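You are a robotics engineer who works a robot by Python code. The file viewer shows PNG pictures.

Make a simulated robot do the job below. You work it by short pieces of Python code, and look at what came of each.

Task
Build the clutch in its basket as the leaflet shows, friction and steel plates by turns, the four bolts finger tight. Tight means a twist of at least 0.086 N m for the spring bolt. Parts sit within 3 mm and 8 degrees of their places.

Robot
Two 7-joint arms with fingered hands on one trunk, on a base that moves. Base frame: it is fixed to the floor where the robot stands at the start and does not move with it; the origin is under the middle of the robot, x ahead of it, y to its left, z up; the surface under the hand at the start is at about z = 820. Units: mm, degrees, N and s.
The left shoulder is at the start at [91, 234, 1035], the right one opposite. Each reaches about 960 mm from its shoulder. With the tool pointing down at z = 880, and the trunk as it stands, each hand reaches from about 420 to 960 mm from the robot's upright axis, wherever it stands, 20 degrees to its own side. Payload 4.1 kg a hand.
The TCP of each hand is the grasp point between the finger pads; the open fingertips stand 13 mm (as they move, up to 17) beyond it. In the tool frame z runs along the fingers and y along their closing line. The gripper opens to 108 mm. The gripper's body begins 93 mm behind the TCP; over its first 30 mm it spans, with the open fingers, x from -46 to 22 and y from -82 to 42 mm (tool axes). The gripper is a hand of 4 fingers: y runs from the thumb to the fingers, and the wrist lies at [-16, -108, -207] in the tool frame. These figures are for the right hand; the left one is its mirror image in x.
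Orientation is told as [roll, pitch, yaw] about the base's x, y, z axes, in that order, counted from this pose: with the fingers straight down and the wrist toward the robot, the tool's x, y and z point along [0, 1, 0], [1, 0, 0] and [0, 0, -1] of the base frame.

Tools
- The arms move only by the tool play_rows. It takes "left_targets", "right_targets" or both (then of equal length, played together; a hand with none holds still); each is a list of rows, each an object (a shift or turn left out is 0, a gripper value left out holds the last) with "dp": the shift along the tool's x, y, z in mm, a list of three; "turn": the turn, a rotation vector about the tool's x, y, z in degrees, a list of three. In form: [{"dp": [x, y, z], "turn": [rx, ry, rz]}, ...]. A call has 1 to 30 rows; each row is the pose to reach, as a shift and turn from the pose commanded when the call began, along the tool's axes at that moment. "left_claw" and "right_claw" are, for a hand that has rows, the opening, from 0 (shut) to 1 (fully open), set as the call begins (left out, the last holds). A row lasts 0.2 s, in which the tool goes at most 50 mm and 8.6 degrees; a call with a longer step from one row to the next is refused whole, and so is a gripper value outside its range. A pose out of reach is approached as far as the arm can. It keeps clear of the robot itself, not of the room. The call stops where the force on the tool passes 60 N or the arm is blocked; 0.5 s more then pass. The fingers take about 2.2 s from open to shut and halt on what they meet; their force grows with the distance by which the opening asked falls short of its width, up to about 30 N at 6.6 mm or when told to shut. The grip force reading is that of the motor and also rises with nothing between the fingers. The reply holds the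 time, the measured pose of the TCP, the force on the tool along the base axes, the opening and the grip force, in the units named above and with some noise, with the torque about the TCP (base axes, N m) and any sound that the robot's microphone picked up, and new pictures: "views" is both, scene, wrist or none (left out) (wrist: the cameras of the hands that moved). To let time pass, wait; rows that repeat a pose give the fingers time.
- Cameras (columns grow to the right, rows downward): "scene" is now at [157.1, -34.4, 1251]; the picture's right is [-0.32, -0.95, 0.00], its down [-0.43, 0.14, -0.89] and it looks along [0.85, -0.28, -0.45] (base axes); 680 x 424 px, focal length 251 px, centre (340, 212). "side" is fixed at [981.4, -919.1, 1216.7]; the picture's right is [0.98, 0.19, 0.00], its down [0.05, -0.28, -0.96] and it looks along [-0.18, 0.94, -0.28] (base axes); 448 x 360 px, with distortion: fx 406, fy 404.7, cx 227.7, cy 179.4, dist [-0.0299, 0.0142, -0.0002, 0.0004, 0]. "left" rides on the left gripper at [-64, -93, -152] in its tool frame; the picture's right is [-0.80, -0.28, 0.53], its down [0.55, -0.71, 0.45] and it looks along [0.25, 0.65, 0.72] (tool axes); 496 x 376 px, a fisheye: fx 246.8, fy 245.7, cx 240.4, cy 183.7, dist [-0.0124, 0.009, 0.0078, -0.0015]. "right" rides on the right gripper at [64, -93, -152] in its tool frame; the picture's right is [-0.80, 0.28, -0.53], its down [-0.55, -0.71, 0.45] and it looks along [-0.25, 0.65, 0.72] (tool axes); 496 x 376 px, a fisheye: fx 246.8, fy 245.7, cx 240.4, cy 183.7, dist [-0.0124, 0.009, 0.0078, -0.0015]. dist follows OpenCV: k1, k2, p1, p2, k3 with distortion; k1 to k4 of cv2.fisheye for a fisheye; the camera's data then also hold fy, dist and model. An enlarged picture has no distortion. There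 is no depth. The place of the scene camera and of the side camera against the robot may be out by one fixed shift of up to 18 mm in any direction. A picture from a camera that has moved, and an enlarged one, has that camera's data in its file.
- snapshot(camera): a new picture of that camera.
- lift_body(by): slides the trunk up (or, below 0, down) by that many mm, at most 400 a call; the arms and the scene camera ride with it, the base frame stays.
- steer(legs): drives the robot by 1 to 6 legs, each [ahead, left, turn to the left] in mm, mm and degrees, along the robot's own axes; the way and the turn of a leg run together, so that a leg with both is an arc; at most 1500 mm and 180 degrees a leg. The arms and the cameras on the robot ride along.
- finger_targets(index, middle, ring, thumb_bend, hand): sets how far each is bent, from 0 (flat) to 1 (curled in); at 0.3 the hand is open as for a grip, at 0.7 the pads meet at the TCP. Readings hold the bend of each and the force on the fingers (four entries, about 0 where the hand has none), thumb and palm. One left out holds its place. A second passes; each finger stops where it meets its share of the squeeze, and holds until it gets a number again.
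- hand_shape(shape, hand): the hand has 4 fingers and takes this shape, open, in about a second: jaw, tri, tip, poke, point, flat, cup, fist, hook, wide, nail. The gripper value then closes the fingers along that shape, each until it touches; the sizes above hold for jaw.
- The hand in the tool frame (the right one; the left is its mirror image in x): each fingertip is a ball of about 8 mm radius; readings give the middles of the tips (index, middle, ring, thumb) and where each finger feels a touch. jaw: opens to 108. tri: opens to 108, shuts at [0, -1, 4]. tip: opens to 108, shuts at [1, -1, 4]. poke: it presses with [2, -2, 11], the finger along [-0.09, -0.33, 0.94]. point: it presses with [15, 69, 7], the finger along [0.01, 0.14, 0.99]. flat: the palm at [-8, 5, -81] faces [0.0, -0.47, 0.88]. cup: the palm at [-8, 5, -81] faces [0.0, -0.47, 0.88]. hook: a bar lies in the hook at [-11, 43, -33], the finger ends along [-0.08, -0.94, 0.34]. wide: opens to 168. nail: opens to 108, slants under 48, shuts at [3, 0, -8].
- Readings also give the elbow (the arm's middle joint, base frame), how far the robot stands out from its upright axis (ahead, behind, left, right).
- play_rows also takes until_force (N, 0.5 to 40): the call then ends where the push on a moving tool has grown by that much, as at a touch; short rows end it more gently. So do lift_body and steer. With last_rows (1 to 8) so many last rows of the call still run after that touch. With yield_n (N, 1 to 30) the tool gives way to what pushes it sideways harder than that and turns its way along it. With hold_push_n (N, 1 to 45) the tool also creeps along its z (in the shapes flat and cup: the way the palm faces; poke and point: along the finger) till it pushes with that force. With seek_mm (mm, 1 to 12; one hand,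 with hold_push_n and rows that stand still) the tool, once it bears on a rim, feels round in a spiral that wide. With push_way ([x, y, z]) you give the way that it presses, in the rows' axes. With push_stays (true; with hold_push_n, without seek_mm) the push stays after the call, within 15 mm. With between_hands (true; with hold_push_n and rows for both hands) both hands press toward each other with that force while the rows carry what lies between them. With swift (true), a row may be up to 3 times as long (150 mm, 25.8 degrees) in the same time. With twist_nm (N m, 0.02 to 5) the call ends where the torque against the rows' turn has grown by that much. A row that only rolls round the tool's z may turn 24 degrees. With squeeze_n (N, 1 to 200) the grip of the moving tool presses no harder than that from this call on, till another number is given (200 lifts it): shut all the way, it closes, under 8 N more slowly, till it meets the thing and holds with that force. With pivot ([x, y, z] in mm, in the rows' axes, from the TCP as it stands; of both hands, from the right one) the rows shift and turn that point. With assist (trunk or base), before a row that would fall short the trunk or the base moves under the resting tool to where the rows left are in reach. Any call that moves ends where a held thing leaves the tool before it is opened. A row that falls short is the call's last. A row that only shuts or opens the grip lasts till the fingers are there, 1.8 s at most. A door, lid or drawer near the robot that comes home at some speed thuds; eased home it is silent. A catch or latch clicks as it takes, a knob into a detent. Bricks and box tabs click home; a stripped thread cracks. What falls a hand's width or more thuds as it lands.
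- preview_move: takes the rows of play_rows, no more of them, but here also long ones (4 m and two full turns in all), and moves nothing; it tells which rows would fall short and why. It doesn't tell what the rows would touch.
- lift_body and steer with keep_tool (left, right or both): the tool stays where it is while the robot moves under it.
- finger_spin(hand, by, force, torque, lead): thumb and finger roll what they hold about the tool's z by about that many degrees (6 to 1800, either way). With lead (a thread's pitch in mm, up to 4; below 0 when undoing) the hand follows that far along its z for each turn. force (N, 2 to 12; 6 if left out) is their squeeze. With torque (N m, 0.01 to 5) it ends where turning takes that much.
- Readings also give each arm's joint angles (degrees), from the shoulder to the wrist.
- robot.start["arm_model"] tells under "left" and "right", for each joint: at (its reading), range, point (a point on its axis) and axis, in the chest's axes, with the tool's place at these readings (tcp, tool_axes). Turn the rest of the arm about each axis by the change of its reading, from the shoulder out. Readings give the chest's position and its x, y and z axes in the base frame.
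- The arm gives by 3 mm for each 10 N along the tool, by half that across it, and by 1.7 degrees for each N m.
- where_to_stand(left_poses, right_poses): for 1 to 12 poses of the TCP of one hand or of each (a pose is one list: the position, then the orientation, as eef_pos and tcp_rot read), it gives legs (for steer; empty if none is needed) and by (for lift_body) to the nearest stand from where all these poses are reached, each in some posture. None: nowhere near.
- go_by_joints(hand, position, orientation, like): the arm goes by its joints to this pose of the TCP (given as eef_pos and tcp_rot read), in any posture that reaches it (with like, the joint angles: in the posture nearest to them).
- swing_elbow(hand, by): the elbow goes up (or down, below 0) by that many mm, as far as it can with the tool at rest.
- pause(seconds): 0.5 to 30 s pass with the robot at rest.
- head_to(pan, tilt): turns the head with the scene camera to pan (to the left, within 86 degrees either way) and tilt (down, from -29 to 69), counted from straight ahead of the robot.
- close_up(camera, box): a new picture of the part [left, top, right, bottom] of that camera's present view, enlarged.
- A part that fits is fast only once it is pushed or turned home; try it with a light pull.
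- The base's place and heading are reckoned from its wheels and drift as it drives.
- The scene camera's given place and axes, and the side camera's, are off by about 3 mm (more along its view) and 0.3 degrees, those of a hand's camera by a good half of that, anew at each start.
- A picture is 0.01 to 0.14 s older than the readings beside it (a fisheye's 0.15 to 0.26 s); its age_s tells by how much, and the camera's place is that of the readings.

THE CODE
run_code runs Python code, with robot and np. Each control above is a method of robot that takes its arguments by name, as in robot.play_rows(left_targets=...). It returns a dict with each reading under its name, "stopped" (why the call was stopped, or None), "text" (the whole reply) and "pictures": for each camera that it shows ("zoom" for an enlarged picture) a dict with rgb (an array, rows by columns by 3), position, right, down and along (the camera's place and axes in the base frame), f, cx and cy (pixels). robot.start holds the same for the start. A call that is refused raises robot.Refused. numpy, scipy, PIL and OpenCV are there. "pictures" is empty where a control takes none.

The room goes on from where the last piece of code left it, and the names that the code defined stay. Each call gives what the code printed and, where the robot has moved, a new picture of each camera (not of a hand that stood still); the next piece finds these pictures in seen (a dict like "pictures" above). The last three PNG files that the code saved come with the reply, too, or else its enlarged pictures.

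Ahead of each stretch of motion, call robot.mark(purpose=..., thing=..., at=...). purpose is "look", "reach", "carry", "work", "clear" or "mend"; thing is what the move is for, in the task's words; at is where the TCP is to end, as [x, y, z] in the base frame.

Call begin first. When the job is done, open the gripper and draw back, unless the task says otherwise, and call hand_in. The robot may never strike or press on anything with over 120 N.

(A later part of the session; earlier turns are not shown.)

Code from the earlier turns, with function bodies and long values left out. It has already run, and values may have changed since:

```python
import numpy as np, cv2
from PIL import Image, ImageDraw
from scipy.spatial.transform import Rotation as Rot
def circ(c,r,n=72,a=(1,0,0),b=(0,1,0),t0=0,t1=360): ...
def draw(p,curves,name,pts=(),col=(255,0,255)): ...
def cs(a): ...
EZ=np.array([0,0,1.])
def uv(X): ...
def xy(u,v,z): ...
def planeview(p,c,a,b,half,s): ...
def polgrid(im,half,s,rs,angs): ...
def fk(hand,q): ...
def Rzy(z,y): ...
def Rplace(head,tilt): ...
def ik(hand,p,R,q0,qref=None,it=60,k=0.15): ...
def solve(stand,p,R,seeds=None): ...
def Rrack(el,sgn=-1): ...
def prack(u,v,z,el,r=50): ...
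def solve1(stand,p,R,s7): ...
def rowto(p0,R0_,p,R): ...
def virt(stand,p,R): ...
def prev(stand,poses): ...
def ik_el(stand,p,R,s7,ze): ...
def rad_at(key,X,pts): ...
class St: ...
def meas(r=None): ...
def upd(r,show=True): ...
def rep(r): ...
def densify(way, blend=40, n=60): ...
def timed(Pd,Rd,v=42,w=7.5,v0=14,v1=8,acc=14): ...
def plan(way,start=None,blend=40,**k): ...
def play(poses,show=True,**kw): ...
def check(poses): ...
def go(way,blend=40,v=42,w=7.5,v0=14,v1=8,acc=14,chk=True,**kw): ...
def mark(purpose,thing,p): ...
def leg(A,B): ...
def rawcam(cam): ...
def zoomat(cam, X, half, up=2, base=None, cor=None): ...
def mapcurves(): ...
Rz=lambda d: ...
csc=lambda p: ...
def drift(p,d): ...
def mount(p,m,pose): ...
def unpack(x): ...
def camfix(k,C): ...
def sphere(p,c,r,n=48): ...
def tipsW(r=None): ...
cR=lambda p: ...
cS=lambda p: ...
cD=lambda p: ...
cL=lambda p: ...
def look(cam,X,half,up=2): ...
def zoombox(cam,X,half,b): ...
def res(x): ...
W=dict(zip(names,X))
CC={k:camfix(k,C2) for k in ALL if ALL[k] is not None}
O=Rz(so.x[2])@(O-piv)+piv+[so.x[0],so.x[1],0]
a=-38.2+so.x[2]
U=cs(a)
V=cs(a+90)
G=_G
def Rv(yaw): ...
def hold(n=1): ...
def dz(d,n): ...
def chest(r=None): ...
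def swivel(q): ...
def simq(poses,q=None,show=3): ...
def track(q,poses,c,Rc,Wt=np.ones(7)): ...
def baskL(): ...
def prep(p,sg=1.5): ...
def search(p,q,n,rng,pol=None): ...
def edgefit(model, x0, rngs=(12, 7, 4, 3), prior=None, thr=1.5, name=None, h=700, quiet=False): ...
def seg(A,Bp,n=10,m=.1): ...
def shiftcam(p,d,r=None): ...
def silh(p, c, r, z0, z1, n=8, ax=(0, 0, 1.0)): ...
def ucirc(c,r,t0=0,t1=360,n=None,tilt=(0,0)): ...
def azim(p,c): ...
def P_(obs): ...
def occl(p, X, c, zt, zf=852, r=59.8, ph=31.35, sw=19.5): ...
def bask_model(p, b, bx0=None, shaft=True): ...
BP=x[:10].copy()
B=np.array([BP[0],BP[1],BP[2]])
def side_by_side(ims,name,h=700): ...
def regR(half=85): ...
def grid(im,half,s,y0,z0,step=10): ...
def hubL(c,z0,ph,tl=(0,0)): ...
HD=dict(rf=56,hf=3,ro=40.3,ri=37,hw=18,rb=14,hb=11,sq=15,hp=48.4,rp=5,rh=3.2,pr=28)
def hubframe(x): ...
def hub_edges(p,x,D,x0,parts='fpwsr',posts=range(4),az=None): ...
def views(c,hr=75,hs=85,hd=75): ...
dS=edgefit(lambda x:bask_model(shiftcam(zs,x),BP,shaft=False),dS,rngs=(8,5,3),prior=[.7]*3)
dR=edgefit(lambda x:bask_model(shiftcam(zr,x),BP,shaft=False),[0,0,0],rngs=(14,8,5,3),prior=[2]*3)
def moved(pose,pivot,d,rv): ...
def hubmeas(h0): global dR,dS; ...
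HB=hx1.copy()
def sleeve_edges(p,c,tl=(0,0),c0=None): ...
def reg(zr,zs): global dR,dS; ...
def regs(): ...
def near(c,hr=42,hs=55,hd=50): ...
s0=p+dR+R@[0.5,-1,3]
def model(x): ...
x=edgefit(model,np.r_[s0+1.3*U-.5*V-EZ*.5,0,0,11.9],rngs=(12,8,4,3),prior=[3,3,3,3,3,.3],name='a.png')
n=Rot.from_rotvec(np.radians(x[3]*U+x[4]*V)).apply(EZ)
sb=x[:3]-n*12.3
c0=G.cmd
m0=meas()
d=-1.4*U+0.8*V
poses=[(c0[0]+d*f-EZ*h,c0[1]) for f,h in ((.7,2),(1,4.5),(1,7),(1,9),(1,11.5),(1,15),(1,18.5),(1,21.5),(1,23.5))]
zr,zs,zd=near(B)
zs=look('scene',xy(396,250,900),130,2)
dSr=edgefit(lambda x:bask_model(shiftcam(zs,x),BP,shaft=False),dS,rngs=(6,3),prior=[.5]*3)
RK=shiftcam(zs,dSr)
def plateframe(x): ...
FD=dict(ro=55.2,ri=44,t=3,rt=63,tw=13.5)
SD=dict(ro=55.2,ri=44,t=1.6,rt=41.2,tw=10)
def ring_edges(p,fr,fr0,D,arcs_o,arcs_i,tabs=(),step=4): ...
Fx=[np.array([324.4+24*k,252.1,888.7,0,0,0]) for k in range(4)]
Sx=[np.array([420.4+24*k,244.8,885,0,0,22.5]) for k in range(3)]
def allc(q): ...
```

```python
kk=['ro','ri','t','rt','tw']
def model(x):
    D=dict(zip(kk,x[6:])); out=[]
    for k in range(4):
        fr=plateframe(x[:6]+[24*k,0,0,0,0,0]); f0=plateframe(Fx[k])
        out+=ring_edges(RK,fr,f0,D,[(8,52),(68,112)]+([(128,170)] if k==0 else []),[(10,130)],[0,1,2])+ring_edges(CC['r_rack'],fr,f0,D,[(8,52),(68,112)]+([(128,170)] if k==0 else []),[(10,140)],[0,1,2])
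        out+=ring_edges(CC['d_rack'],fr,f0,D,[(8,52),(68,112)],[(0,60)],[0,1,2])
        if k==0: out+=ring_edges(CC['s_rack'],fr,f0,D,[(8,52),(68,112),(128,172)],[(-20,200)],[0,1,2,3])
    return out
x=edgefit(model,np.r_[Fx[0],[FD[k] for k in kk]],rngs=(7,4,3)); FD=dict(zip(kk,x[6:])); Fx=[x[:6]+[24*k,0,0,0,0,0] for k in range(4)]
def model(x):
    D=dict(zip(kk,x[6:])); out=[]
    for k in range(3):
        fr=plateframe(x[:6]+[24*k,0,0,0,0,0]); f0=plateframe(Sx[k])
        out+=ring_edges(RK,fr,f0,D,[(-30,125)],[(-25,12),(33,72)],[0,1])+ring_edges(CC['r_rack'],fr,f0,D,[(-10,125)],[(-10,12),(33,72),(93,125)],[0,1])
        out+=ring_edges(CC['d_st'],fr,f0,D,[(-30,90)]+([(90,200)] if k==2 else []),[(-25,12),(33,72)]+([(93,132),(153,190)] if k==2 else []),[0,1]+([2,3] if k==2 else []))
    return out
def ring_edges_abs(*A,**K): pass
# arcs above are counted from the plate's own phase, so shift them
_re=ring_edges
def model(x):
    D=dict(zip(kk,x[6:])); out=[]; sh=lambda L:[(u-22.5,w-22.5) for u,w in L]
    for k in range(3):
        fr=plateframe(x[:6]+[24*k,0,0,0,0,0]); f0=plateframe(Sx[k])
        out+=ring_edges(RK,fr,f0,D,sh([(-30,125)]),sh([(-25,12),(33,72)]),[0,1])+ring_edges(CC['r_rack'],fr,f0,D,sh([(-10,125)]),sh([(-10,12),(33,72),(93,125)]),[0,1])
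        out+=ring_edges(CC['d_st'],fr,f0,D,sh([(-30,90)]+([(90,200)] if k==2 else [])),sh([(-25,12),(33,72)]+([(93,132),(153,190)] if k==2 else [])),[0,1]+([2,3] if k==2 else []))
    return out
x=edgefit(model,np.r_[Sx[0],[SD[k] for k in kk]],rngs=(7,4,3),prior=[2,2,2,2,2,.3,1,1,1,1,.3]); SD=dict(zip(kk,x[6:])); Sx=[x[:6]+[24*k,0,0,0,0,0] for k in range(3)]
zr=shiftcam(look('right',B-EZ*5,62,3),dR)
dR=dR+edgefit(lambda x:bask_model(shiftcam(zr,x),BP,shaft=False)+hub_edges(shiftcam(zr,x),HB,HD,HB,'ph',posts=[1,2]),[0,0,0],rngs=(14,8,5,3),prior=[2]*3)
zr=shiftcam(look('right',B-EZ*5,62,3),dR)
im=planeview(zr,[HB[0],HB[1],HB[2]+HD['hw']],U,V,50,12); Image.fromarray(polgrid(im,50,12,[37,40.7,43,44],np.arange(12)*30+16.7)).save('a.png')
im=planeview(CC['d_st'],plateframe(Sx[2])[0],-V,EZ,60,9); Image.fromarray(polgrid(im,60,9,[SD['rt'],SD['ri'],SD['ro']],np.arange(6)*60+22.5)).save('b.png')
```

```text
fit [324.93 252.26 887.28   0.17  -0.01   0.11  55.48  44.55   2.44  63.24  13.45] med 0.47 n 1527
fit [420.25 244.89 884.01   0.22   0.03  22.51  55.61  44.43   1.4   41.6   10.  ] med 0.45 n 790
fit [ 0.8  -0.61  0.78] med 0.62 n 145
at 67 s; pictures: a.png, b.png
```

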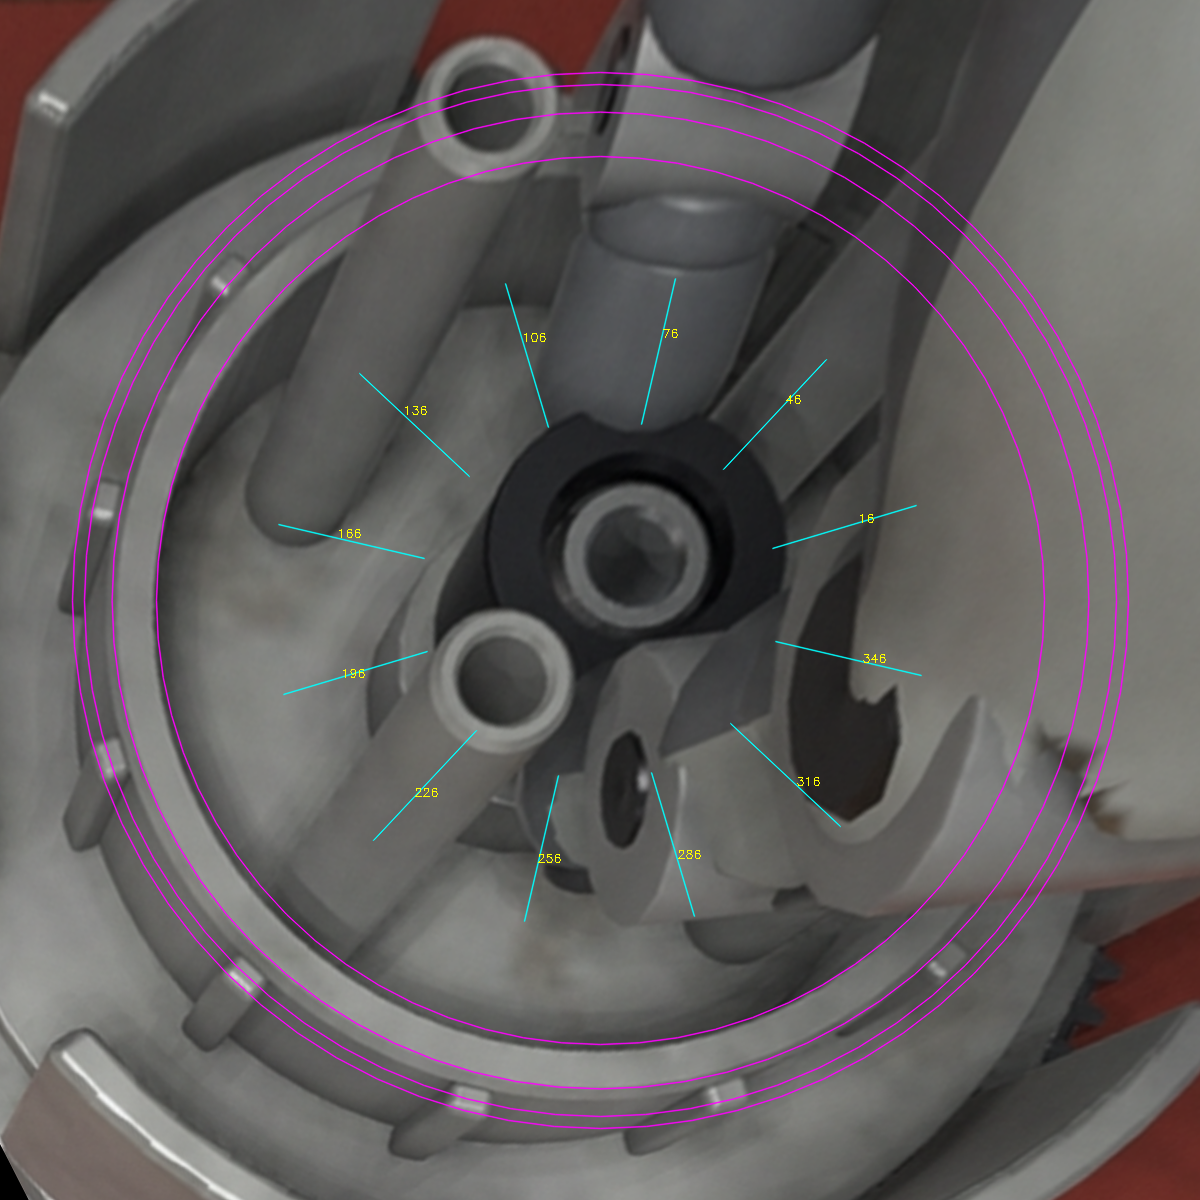

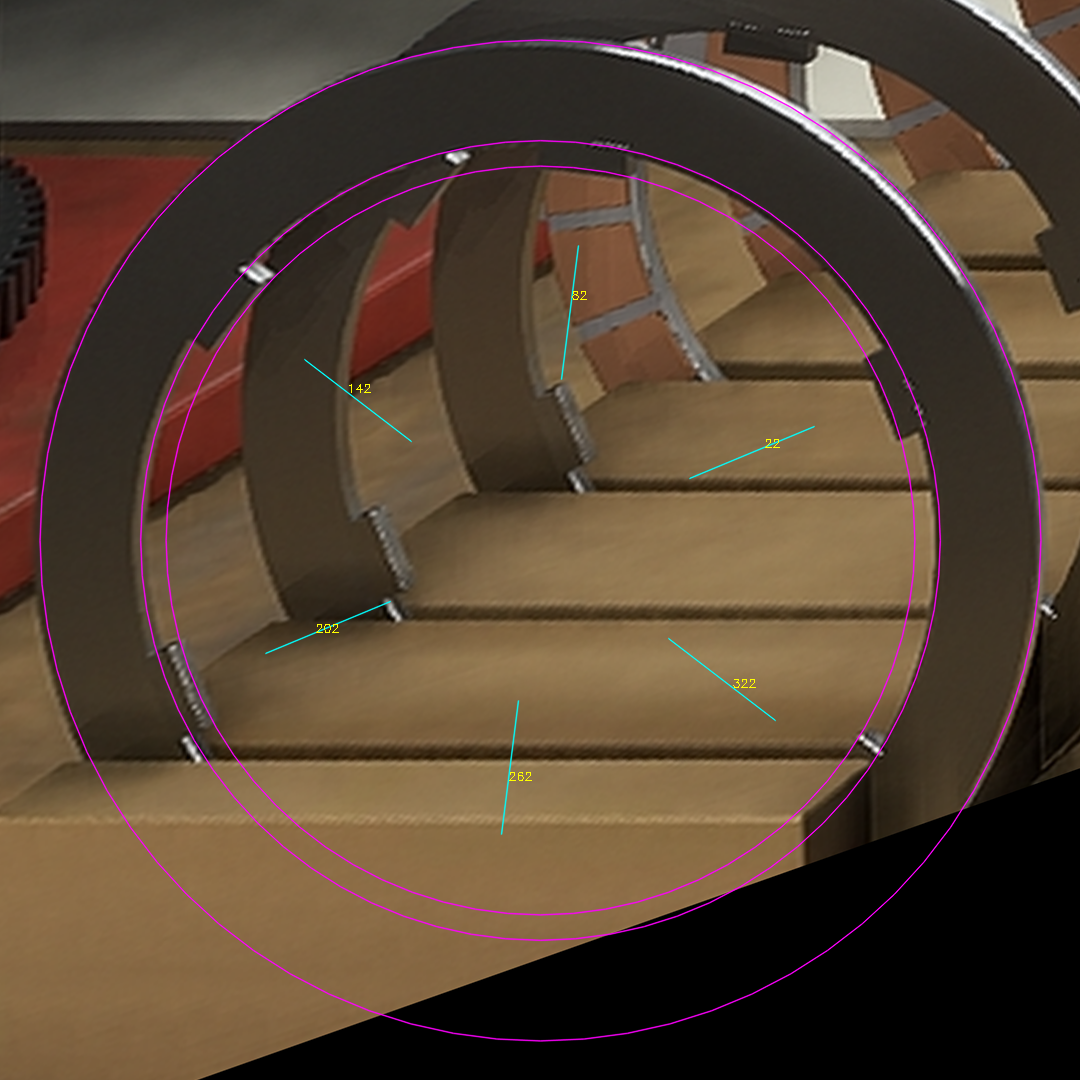

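```python
from scipy.spatial import cKDTree
def boxpts(u0,u1,v0,v1,z0,z1,s=6):
    g=np.array(np.meshgrid(*[np.linspace(l,h,max(2,int((h-l)/s)+1)) for l,h in ((u0,u1),(v0,v1),(z0,z1))])).reshape(3,-1).T
    k=(g[:,0]==u0)|(g[:,0]==u1)|(g[:,1]==v0)|(g[:,1]==v1)|(g[:,2]==z1)|(g[:,2]==z0); g=g[k]
    return O+g[:,:1]*U+g[:,1:2]*V+g[:,2:]*EZ
def cylpts(c,r,z0,z1,s=4): return np.vstack([circ([c[0],c[1],z],r,max(8,int(2*np.pi*r/s))) for z in np.linspace(z0,z1,max(2,int((z1-z0)/s)+1))])
OBS={}
OBS['leaflet']=np.array([xy(79+148*t,v,825+262*t) for t in np.linspace(0,1,40) for v in np.arange(356,770,8)]+[xy(79+(126*t)+(179*(1-t))*w,437,825+222*t) for t in np.linspace(0,1,25) for w in np.linspace(0,1,20)])
OBS['door']=np.vstack([boxpts(608,640,-600,660,1231,1500,12),boxpts(562,680,634,700,800,1400,12)])
OBS['table']=np.vstack([boxpts(7,545,3,790,819,823,10),boxpts(25,525,18,335,826,829.6,8),boxpts(299,473,392,566,829,833,6)])
OBS['rack']=boxpts(313,479,200,304,830,859,5)
OBS['basket']=np.vstack([cylpts(B,68.5,836,847),cylpts(B,61.2,847,881),cylpts(B,40,860,874)]+[cylpts(B+28*cs(a+46.5+90*k),5,874,903) for k in range(4)])
OBS['parts']=np.vstack([cylpts(W[k],10,830,W[k][2]) for k in ('sprL','sprM','sprN','sprF','push','b1','b2','b3','b4')]+[cylpts(xy(242,237,0),r_,830,z_) for r_,z_ in ((56,836),(35,834),(15,850))])
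def ringpts(fr,D,tabs):
    c,e1,e2,n=fr; L=[circ(c,D['ro'],90,e1,e2),circ(c,D['ri'],70,e1,e2)]
    if tabs:
        for k in range(6): L.append(circ(c,63.5,4,e1,e2,60*k-6,60*k+6))
    return np.vstack(L)
for k in range(4): OBS['F%d'%(k+1)]=ringpts(plateframe(Fx[k]),FD,True)
for k in range(3): OBS['S%d'%(k+1)]=ringpts(plateframe(Sx[k]),SD,False)
TREE={k:cKDTree(v) for k,v in OBS.items()}
def caps(A_,B_,r,n=4): return [list(np.array(A_)+(np.array(B_)-A_)*t)+[r] for t in np.linspace(0,1,n)]
HAND=np.array(caps((0,-10,4),(-2,-19,-15),8.5,3)+caps((-2,-19,-15),(-4,-27,-50),11)+caps((-4,-27,-50),(-5,-25,-95),16)+caps((1,10,4),(3,19,-12),8.5,3)+caps((3,19,-12),(7,29,-40),10)+caps((7,29,-40),(14,27,-86),11)
 +sum([caps((x_,31,-35),(x_,-3,-41),10)+caps((x_,31,-35),(x_,28,-86),11) for x_ in (-10,-29)],[])+sum([caps((x_,24,-98),(x_,-55,-128),20,5) for x_ in (5,-13,-31)],[])
 +caps((-16,-68,-152),(-16,-108,-207),46,3)+[[-16,-108,-207,62],[68,-101,-161,20],[73,-114,-175,22]])
def clear(poses,skip=(),held=None,qs=None):
    out={}
    for i,(p,R) in enumerate(poses):
        S=np.c_[p+HAND[:,:3]@R.T,HAND[:,3]]
        if qs is not None:
            c,Rc=chest(); P=fk('right',qs[i])[2]@Rc.T+c; S=np.vstack([S,caps(P[1],P[3],55,7),caps(P[3],P[5],50,7),[list(P[3])+[68]]])
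        for nm,Sx_ in (('hand',S),)+((('held',np.c_[p+held@R.T,np.full(len(held),1.5)]),) if held is not None else ()):
            for k,t in TREE.items():
                if k in skip: continue
                d=(t.query(Sx_[:,:3])[0]-Sx_[:,3]).min()
                if d<out.get((nm,k),(1e9,))[0]: out[(nm,k)]=(round(d,1),i)
    return {k:v for k,v in out.items() if v[0]<35}
def pinch(x,el,r,dz_=4.5,dy=-0.8,dx=0.5):
    c=xy(*x[:3]); e=-V*np.cos(np.radians(el))+EZ*np.sin(np.radians(el)); R=Rzy(-e,-U)
    return c+e*r-R@np.array([dx,dy,dz_]),R
def lay(head,tilt,zc,r,d=0):
    R=Rplace(a+head,tilt); c=np.array([B[0],B[1],zc])+d*cs(a+head); return c-R@np.array([0.5,-0.8,4.5+r]),R
c,Rc=chest()
def ikw(pose,q0,qref=None): return ik('right',Rc.T@(pose[0]-c),Rc.T@pose[1],q0,qref=qref,it=40)
qF,e=ikw(pinch(Fx[0],60,59),[65,78,-50,106,-75,52,124]); print(qF,e,swivel(qF))
for nm,ps in [('F1 lay',lay(151.5,9,869,59)),('F1 lay hi',lay(151.5,9,925,59))]:
    q,e=ikw(ps,[70,70,-50,60,-90,60,0]); print(nm,q,e,swivel(q),clear([ps],qs=[q]))
    q,e=ikw(ps,[70,70,-50,60,-40,60,-60]); print(nm,q,e,swivel(q))
for el in (22.5,52.5,82.5):
    ps=pinch(Sx[2],el,51.5); q,e=ikw(ps,qF); print(el,q,e,swivel(q),clear([ps],qs=[q],skip=['S3']))
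print(clear([pinch(Fx[0],60,59)],qs=[qF],skip=['F1']))
```

```text
[ 64.4   81.24 -49.22 107.46 -73.4   53.06 124.25] 4.237268530803194e-06 -85.18588487694464
F1 lay [ 59.2   59.01 -43.05  45.87 -66.34  72.75 -67.04] 3.410097769827902e-05 -67.99656053803724 {('hand', 'table'): (np.float64(9.0), 0), ('hand', 'basket'): (np.float64(-6.8), 0)}
F1 lay [ 64.68  63.36 -62.06  47.82 -50.6   66.23 -70.21] 0.00012922138951584284 -80.92109559156987
F1 lay hi [ 64.04  60.6  -43.21  45.47 -66.74  76.66 -64.03] 1.6232765528596914e-05 -66.75409511374049 {('hand', 'basket'): (np.float64(27.4), 0)}
F1 lay hi [ 69.79  64.97 -62.83  47.42 -50.91  70.07 -67.13] 4.31231769290946e-05 -79.93064544394252
22.5 [  26.15  113.59  -36.03  125.52 -145.82   -6.19  172.  ] 0.9709617520162979 -120.27298834950847 {('hand', 'S1'): (np.float64(20.8), 0), ('hand', 'S2'): (np.float64(1.3), 0)}
52.5 [ 37.44 101.22 -39.67 107.4  -47.32  40.12  85.65] 1.2180099162214225e-05 -96.42015845271521 {('hand', 'S1'): (np.float64(20.7), 0), ('hand', 'S2'): (np.float64(1.1), 0)}
82.5 [ 63.22  82.26 -51.81  80.03 -52.95  80.03 104.56] 1.782735423332038e-07 -82.17250001669086 {('hand', 'door'): (np.float64(28.2), 0), ('hand', 'S1'): (np.float64(20.7), 0), ('hand', 'S2'): (np.float64(1.2), 0)}
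{('hand', 'F2'): (np.float64(3.4), 0), ('hand', 'F3'): (np.float64(22.6), 0)}
at 67 s; pictures: none, as the robot has not moved
```

```python
def fkw(q):
    c,Rc=chest(); p,R,P,A=fk('right',q); return Rc@p+c,Rc@R
def ikw(pose,q0,qref=None):
    c,Rc=chest(); return ik('right',Rc.T@(pose[0]-c),Rc.T@pose[1],q0,qref=qref,it=40)
def back(pose,d): return (pose[0]-pose[1][:,2]*d,pose[1])
def up(pose,d): return (pose[0]+EZ*d,pose[1])
def rollway(pA,qA,pB,qB,n=8,lift=0):
    # orientation from joint interpolation, position on a straight line
    out=[]
    for t in np.linspace(0,1,n+1)[1:-1]:
        R=fkw(qA+(qB-qA)*t)[1]; out.append((pA[0]+(pB[0]-pA[0])*t+EZ*lift*np.sin(np.pi*t),R))
    return out+[pB]
q0=np.array(G.r['right_joint angles']); p_,R_=G.cmd
A1=(p_+EZ*50,R_); A2=(xy(392,440,975),Rv(70)); qA=simq(plan([A1,A2]),show=0)[-1][0]
PF=pinch(Fx[0],60,59); preF=back(PF,22); pre2=back(PF,55); qB=ikw(pre2,qF)[0]
way=[A1,A2]+rollway(A2,qA,pre2,qB,lift=12)+[preF]
poses=plan(way,blend=25,v=60,w=14,acc=20,v0=12,v1=8); print(len(poses)); o=simq(poses,show=2); print(clear(poses[2:],qs=[x[0] for x in o[2:]])); print(check(poses))
```

```text
24
q [  86   53  -60   51 -111   72 -151] elb [ 534.   71. 1087.] wr [ 388.  363. 1148.] e 0.0 sw -86
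q [  87   60  -60   65 -112   81 -120] elb [ 570.   47. 1107.] wr [ 386.  313. 1183.] e 0.0 sw -87
q [  81   66  -55   76 -108   80  -91] elb [ 610.   21. 1092.] wr [ 411.  273. 1177.] e 0.0 sw -84
q [  75   71  -50   85 -104   78  -63] elb [ 640.   -4. 1077.] wr [ 426.  233. 1166.] e 0.0 sw -82
q [  70   74  -45   93 -101   75  -34] elb [ 661.  -25. 1066.] wr [ 432.  197. 1156.] e 0.0 sw -81
q [ 66  76 -42  99 -97  73  -5] elb [ 674.  -39. 1058.] wr [ 430.  166. 1151.] e 0.0 sw -81
q [ 63  77 -38 104 -94  71  23] elb [ 680.  -47. 1053.] wr [ 424.  140. 1151.] e 0.0 sw -79
q [ 62  77 -36 108 -91  70  51] elb [ 682.  -50. 1050.] wr [ 419.  121. 1157.] e 0.0 sw -78
q [ 61  77 -34 109 -87  69  78] elb [ 683.  -52. 1049.] wr [ 417.  109. 1165.] e 0.0 sw -77
q [ 61  77 -33 110 -82  67 103] elb [ 685.  -54. 1049.] wr [ 421.  104. 1173.] e 0.0 sw -75
q [ 60  78 -32 109 -77  66 125] elb [ 688.  -59. 1049.] wr [ 429.  104. 1178.] e 0.0 sw -75
q [ 57  77 -34 108 -78  63 128] elb [ 688.  -57. 1033.] wr [ 432.  121. 1149.] e 0.0 sw -76
{('hand', 'F1'): (np.float64(11.6), 21), ('hand', 'F2'): (np.float64(14.9), 21), ('hand', 'F3'): (np.float64(12.0), 9), ('hand', 'F4'): (np.float64(18.2), 8)}
right hand would fall short: row 16, 17, 18, 19, 20, 21, 22, 23, 24 (row 16: joint 7 at its end (1 is at the shoulder); short by 3.0 mm and 109.0 degrees; another posture of the arm reaches the last pose; with assist the robot looks for a place from which the rows are in reach)
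right fingertips at the last pose, as now bent (base frame): [[725.0, -158.0, 957.0], [726.0, -188.0, 1021.0], [734.0, -181.0, 1036.0], [753.0, -177.0, 959.0]]
False
at 67 s; pictures: scene, side
```

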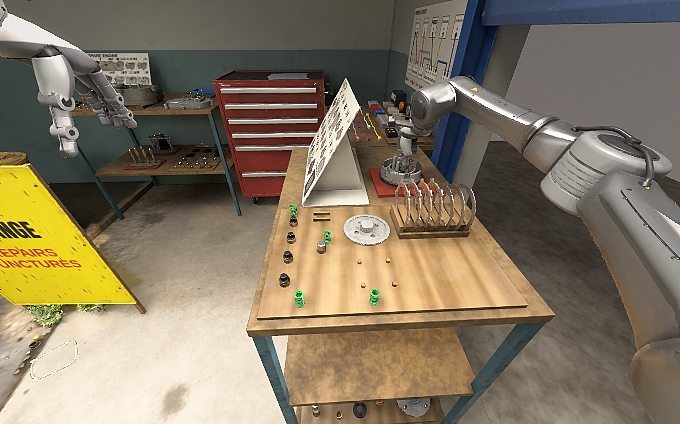

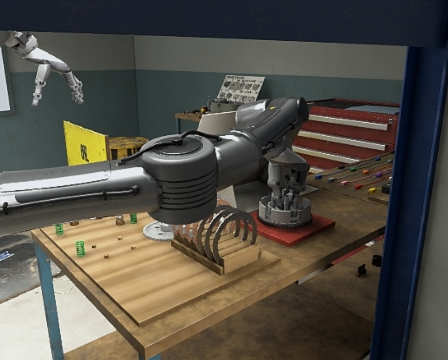

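```python
def mkrows(poses):
    p0,R0_=G.cmd; rows=[]; prev_=np.zeros(3)
    for p,R in poses:
        r_=rowto(p0,R0_,p,R); t=np.array(r_['turn']); n=np.linalg.norm(t)
        if n>1e-6:
            t2=t-t/n*360
            if np.linalg.norm(t2-prev_)<np.linalg.norm(t-prev_): t=t2
        r_['turn']=[float(x) for x in t]; prev_=t; rows.append(r_)
    return rows
src=open('mot.py').read().replace("right_targets=[rowto(p0,R0_,p,R) for p,R in ch]","right_targets=mkrows(ch)").replace("right_targets=[rowto(p0,R0_,p,R) for p,R in sub]","right_targets=mkrows(sub)")
open('mot.py','w').write(src); _G=G; exec(src); G=_G
A2=(xy(392,440,982),Rv(70))
way=[A1,A2]+rollway(A2,qA,pre2,qB,lift=22)+[preF]
poses=plan(way,blend=25,v=60,w=14,acc=20,v0=12,v1=8); o=simq(poses,show=0); print(len(poses),clear(poses[2:],qs=[x[0] for x in o[2:]])); print(check(poses))
rows=mkrows(poses); print(max(np.linalg.norm(np.subtract(rows[i+1]['turn'],rows[i]['turn'])) for i in range(len(rows)-1)))
```

```text
24 {('hand', 'F1'): (np.float64(11.6), 21), ('hand', 'F2'): (np.float64(14.9), 21), ('hand', 'F3'): (np.float64(25.5), 9), ('hand', 'F4'): (np.float64(30.0), 8)}
True
20.274158546003317
at 67 s; pictures: scene, side
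```

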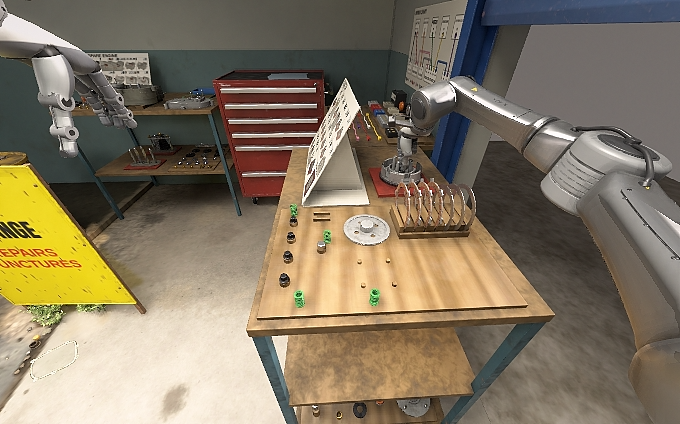

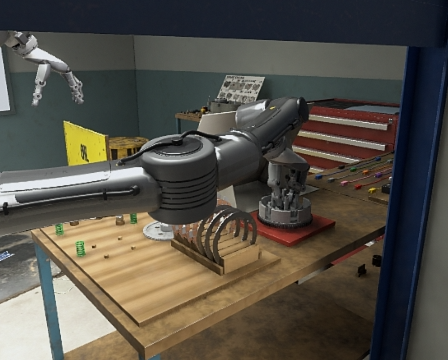

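```python
mark('clear','spacer sleeve',A1[0])
r=play(hold(1),right_claw=29/108,show=False)
r=go([up(A1,8)],v0=10,v1=25,show=False)
mark('reach','friction plate 1',PF[0])
preF=back(PF,24)
way=[A2]+rollway(A2,qA,pre2,qB,lift=22)+[preF]
r=go(way,blend=25,v=60,w=14,acc=20,v0=25,v1=7,swift=True,right_claw=7.5/108,squeeze_n=22)
r=upd(robot.pause(seconds=0.5))
def fit_in_rack(x,D,friction,zr,dR0=(0,0,0)):
    fr=plateframe(x)
    if friction: f=lambda q:ring_edges(q,fr,fr,D,[(8,52),(68,112)],[(5,120)],[0,1,2])
    else: f=lambda q:ring_edges(q,fr,fr,D,[(-40,100)],[(-45,-10),(10,50),(70,100)],[0,1])
    return f
p,R=meas(); zr=look('right',xy(345,240,910),75,2); tp=tipsW()
draw(zr,allc(zr)+[(sphere(zr,tp[i],7.5),(0,255,255)) for i in (0,3)],'a.png')
zs=shiftcam(look('scene',xy(335,222,940),55,2),dSr); draw(zs,[(sphere(zs,tp[i],7.5),(0,255,255)) for i in (0,3)],'b.png')
zd=look('side',xy(335,222,940),55,2.5); draw(zd,[(sphere(zd,tp[i],7.5),(0,255,255)) for i in (0,3)],'c.png');
```

```text
t 74.9 stop None | uv [324.91 207.5  964.  ] rpy [-29.8   -0.1  179.79] F [0.6, 0.2, 0.3] M [-0.01, -0.01, 0.02] w 7.5 ff [0.0, 0.1, 0.1, 0.1, 0.0, 0.0]
   tips [[0.8, 10.7, 4.3], [-9.0, -3.7, -50.8], [-27.1, -6.7, -60.0], [0.1, -13.0, 2.5]] q [58.0, 78.3, -35.0, 109.0, -77.3, 61.7, 128.9] elb [ 691.  -61. 1044.] chest z 1017.6
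   >> right joints allow a turn about the tool's z of: [30.0, -320.0]
t 75.4 stop None | uv [325.05 207.48 964.3 ] rpy [-30.    -0.1  179.79] F [0.9, -0.7, 0.4] M [-0.01, 0.0, -0.04] w 7.5 ff [0.1, 0.0, 0.1, 0.0, 0.0, 0.0]
   tips [[0.8, 10.7, 4.3], [-9.0, -3.7, -50.8], [-27.1, -6.7, -60.0], [0.1, -13.0, 2.5]] q [58.0, 78.3, -35.0, 109.0, -77.4, 61.7, 128.8] elb [ 691.  -61. 1044.] chest z 1017.5
   >> right_mean force: [0.02, -0.05, -0.25]
at 75 s; pictures: scene, right, side, a.png, b.png, c.png
```

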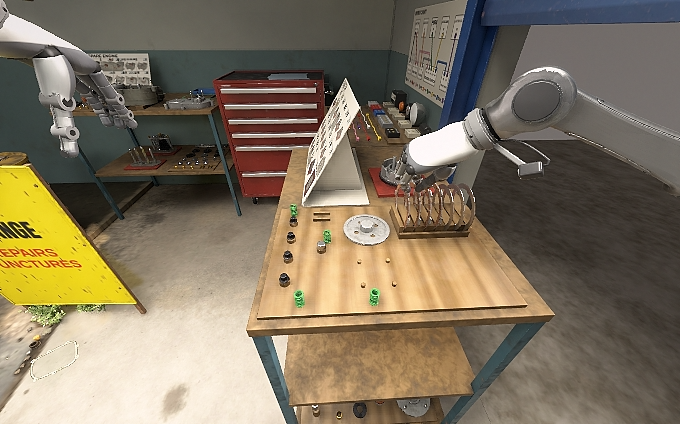

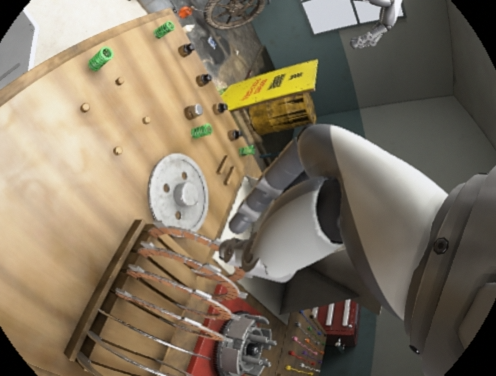

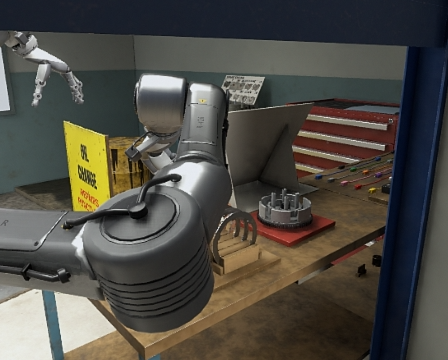

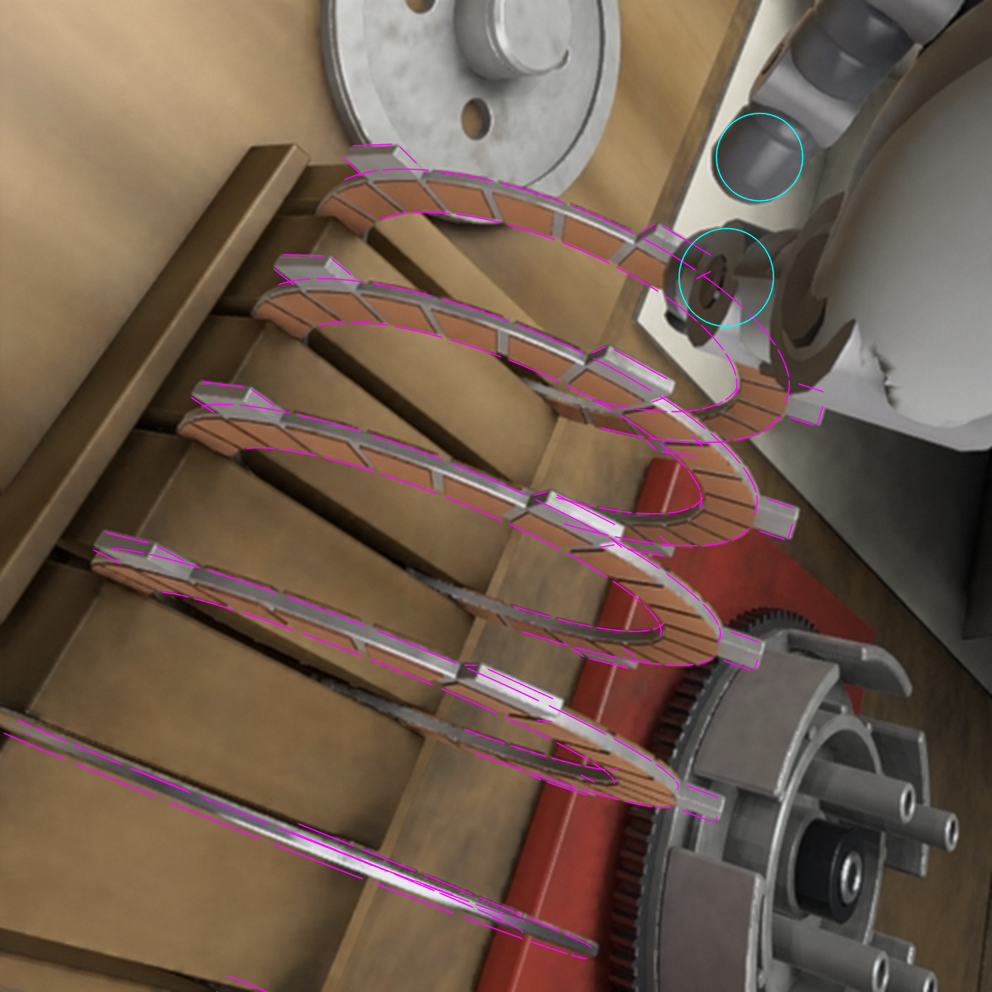

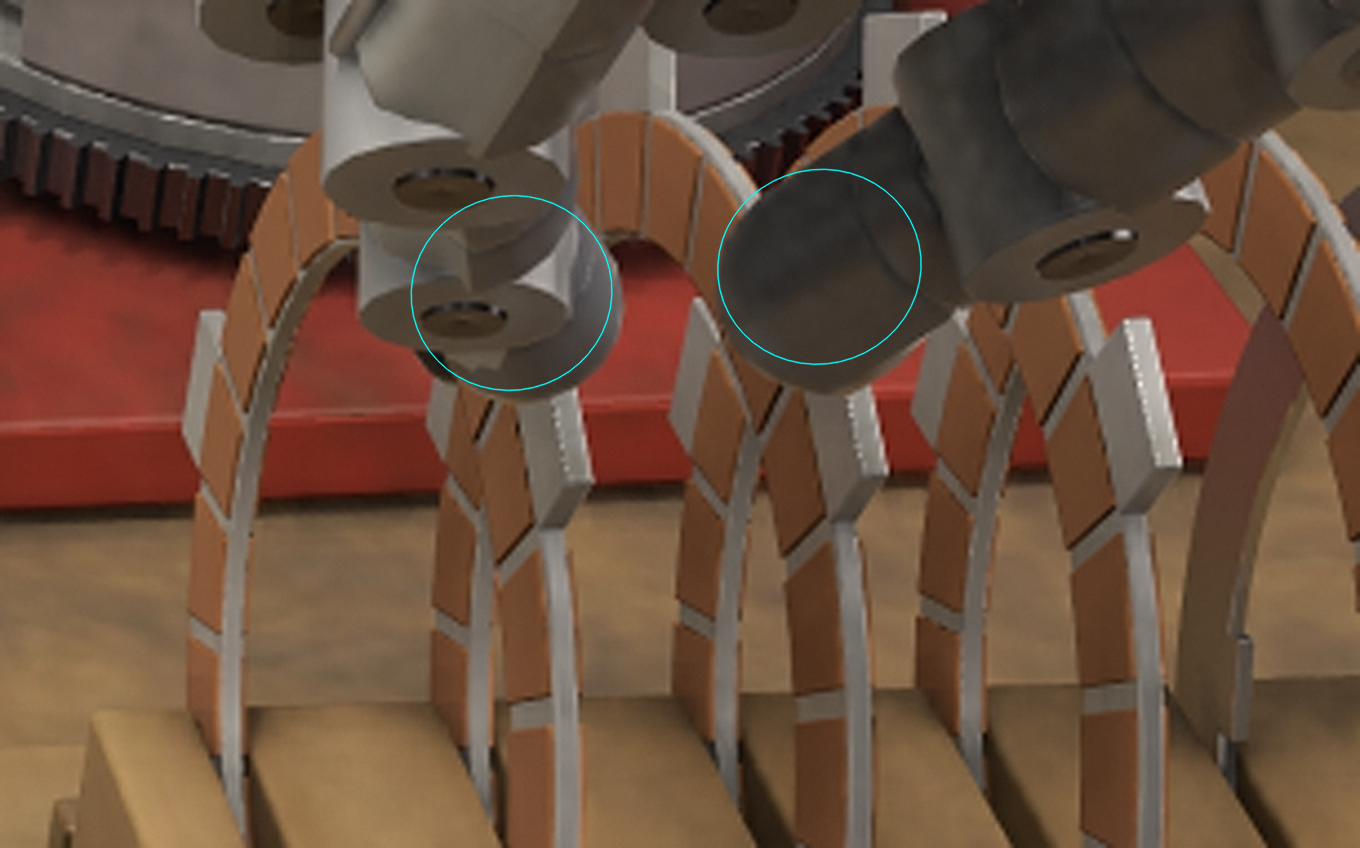

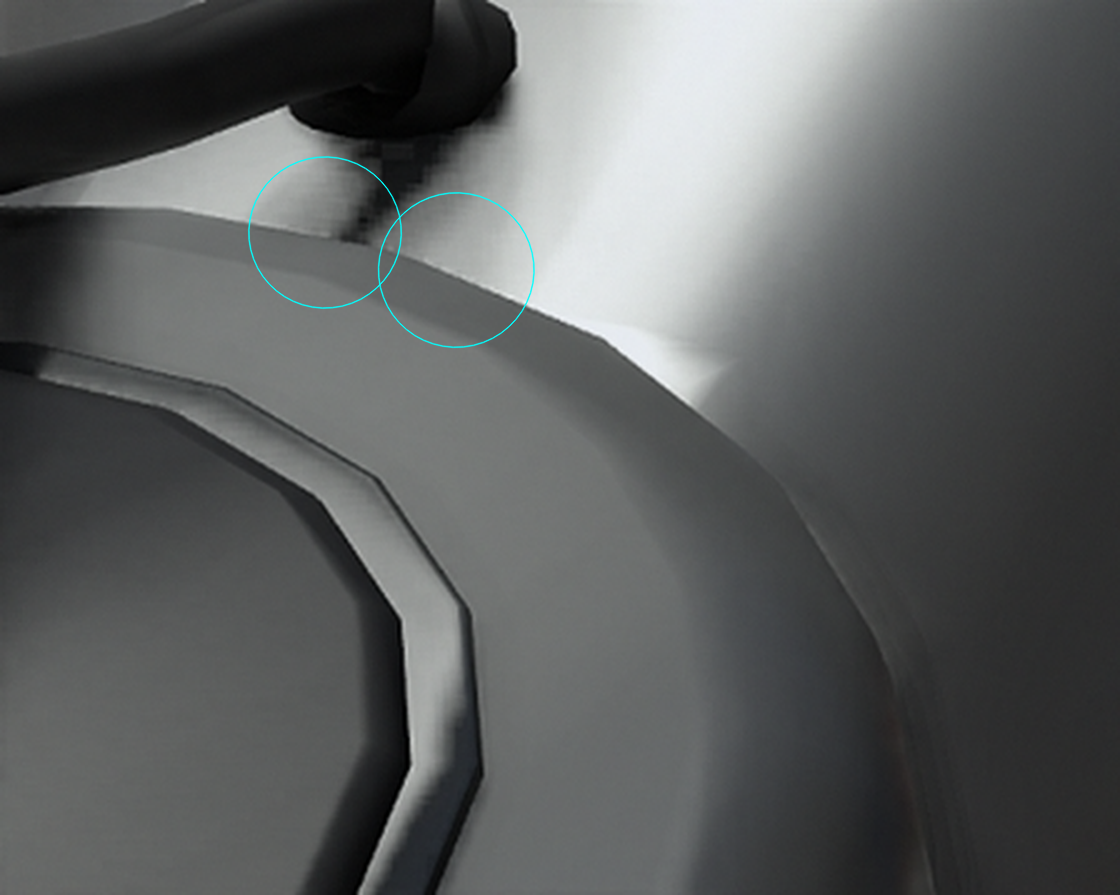

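```python
def rack_model(q,Fs,Ss):
    out=[]
    for k in Fs: fr=plateframe(Fx[k]); out+=ring_edges(q,fr,fr,FD,[(8,52),(68,100)],[(5,70)],[0,1])
    for k in Ss: fr=plateframe(Sx[k]); out+=ring_edges(q,fr,fr,SD,[(-35,70)],[(-45,-10),(10,50)],[])
    return out
dRr=edgefit(lambda x:rack_model(shiftcam(zr,x),[0,1,2,3],[0]),[0,0,0],rngs=(8,5,3),prior=[2]*3)
p,R=meas(); print(uv(p+dRr), 'target',uv(PF[0]), 'err in tool',R.T@(PF[0]-(p+dRr)))
print([uv(t+dRr) for t in tipsW()[::3]])
```

```text
fit [-0.05 -0.85  0.48] med 0.68 n 351
[325.53 206.76 964.78] target [324.13 220.94 942.52] err in tool [-1.14  1.41 26.37]
[array([314.82, 208.26, 960.68]), array([338.53, 207.88, 962.55])]
at 75 s; pictures: none, as the robot has not moved
```

```python
p_,R_=G.cmd; d=R@np.array([-1.1,2.9,0]); zt=R[:,2]
poses=[(p_+d*f+zt*h,R_) for f,h in ((.6,5),(1,11),(1,17),(1,22),(1,25),(1,26.3))]
r=play(poses,until_force=4)
print(uv(meas()[0]+dRr))
zs=shiftcam(look('scene',xy(330,222,940),45,2),dSr); zr=look('right',xy(330,222,940),40,2); side_by_side([zr['rgb'],zs['rgb']],'a.png')
```

```text
t 77.2 stop None | uv [321.5  222.33 940.9 ] rpy [-30.     0.   179.79] F [-0.2, -0.1, 0.5] M [0.01, -0.04, 0.01] w 7.5 ff [0.0, 0.1, 0.1, 0.0, 0.0, 0.1]
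   tips [[0.8, 10.7, 4.3], [-9.0, -3.7, -50.8], [-27.1, -6.7, -60.0], [0.1, -13.0, 2.5]] q [56.8, 76.3, -36.4, 107.5, -79.3, 60.3, 127.5] elb [ 683.  -53. 1030.] chest z 1017.6
   >> right joints allow a turn about the tool's z of: [30.0, -320.0]
[321.97 221.62 941.38]
at 77 s; pictures: scene, right, side, a.png
```

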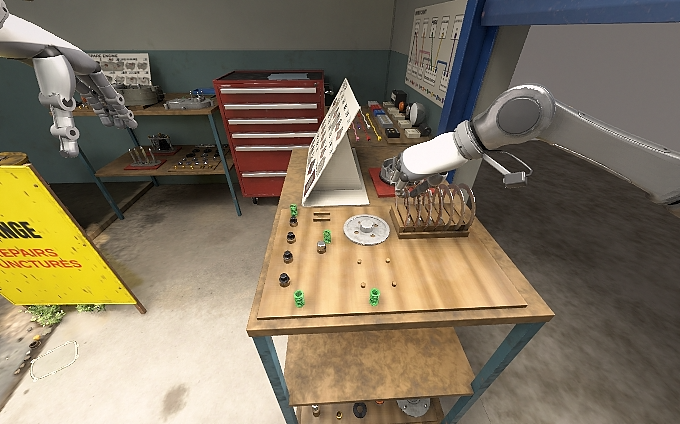

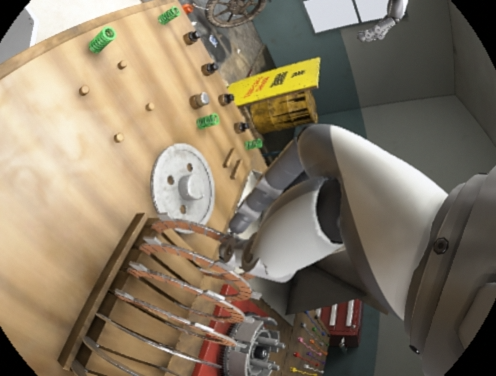

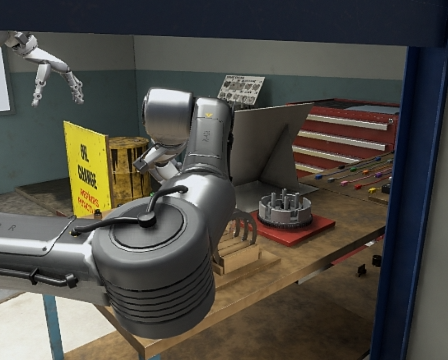

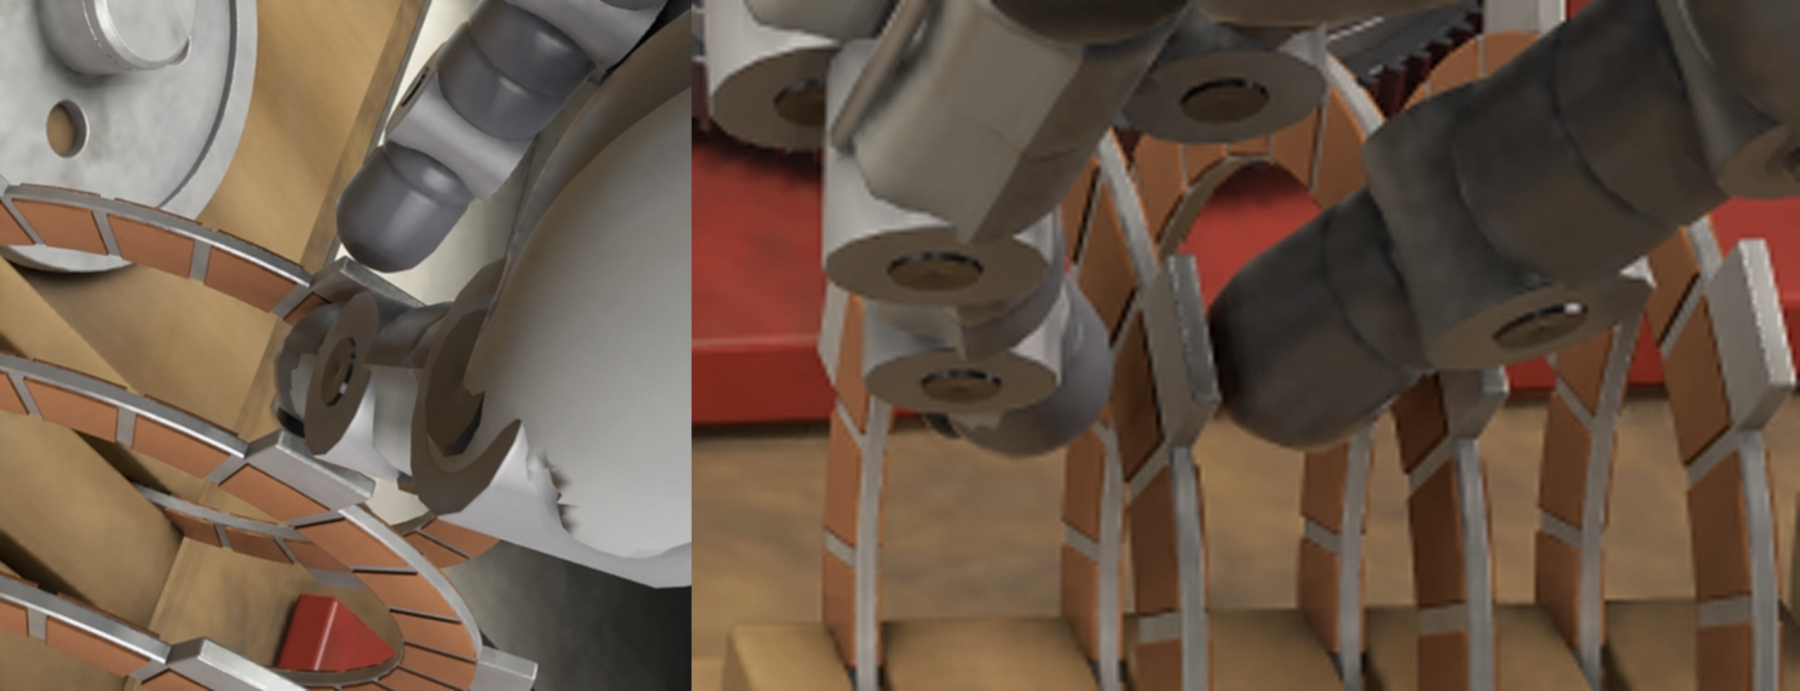

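```python
p_,R_=G.cmd
r=play([(p_+U*0.8,R_),(p_+U*1.3,R_),(p_+U*1.3,R_)],right_claw=0,squeeze_n=22)
```

```text
t 79.2 stop None | uv [322.5  222.33 941.2 ] rpy [-30.    -0.1  179.79] F [0.3, -0.5, 1.2] M [0.01, 0.03, 0.03] w 0.0 ff [20.4, 0.1, 0.0, 0.1, 20.3, 0.0]
   tips [[1.5, 4.9, 4.0], [-9.2, -2.8, -63.5], [-26.7, -5.8, -71.4], [1.0, -7.4, 2.6]] q [56.6, 76.4, -36.3, 107.5, -79.2, 60.1, 127.3] elb [ 688.  -56. 1030.] chest z 1017.6
   >> right_touch: [[2.0, 0.6, 4.0], -, -, [1.1, -1.9, 2.9]] | right joints allow a turn about the tool's z of: [30.0, -320.0]
at 79 s; pictures: scene, right, side
```

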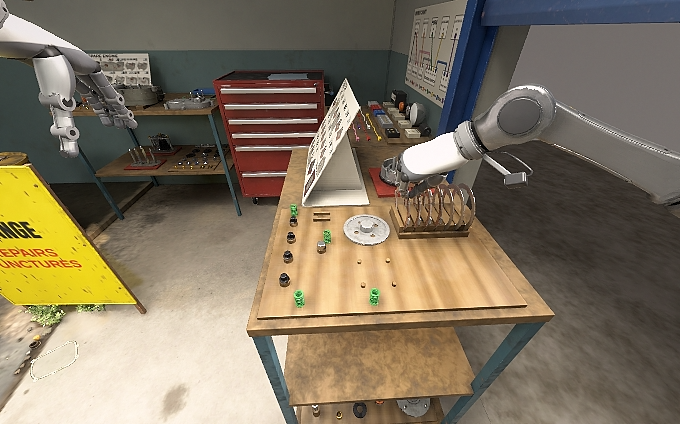

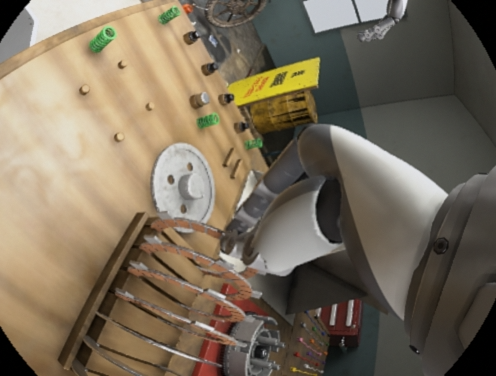

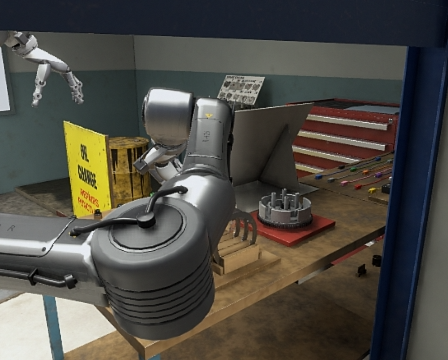

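```python
mark('carry','friction plate 1',lay(151.5,9,869,59)[0])
p_,R_=G.cmd
r=go([(p_+EZ*42,R_)],v=14,v0=6,v1=8,acc=6); r=upd(robot.pause(seconds=0.5),False)
def heldframe(pose,h):
    # h: centre in tool (3), rotation vector in degrees (3); e1 points from the centre to the pinch
    p,R=pose; Q=R@Rot.from_rotvec(np.radians(h[3:6])).as_matrix()
    return p+R@np.array(h[:3]),-Q[:,2],Q[:,0],np.cross(-Q[:,2],Q[:,0])
hF=np.array([1,-1,62.5,0,0,0.]); pose=meas(); pose=(pose[0]+dRr,pose[1])
fr=heldframe(pose,hF)
zr=shiftcam(look('right',fr[0],80,2),dRr); zs=shiftcam(look('scene',fr[0],110,2),dSr)
draw(zr,[e[1] for e in ring_edges(zr,fr,fr,FD,[(0,360)],[(0,360)],range(6))],'a.png'); draw(zs,[e[1] for e in ring_edges(zs,fr,fr,FD,[(0,360)],[(0,360)],range(6))],'b.png');
```

```text
t 80.5 stop None | uv [323.12 222.67 983.3 ] rpy [-30.    -0.1  179.79] F [-0.9, 0.5, -0.2] M [-0.07, -0.02, -0.01] w 0.0 ff [20.2, 0.0, 0.0, 0.0, 20.3, 0.0]
   tips [[1.5, 4.9, 4.0], [-9.0, -2.1, -63.7], [-26.7, -3.7, -71.6], [1.0, -7.4, 2.6]] q [61.3, 76.6, -35.5, 105.3, -76.7, 64.4, 128.0] elb [ 684.  -51. 1045.] chest z 1017.5
   >> right_touch: [[1.6, 1.3, 4.1], -, -, [0.8, -1.0, 3.3]] | right joints allow a turn about the tool's z of: [30.0, -310.0]
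at 81 s; pictures: scene, right, side, a.png, b.png
```

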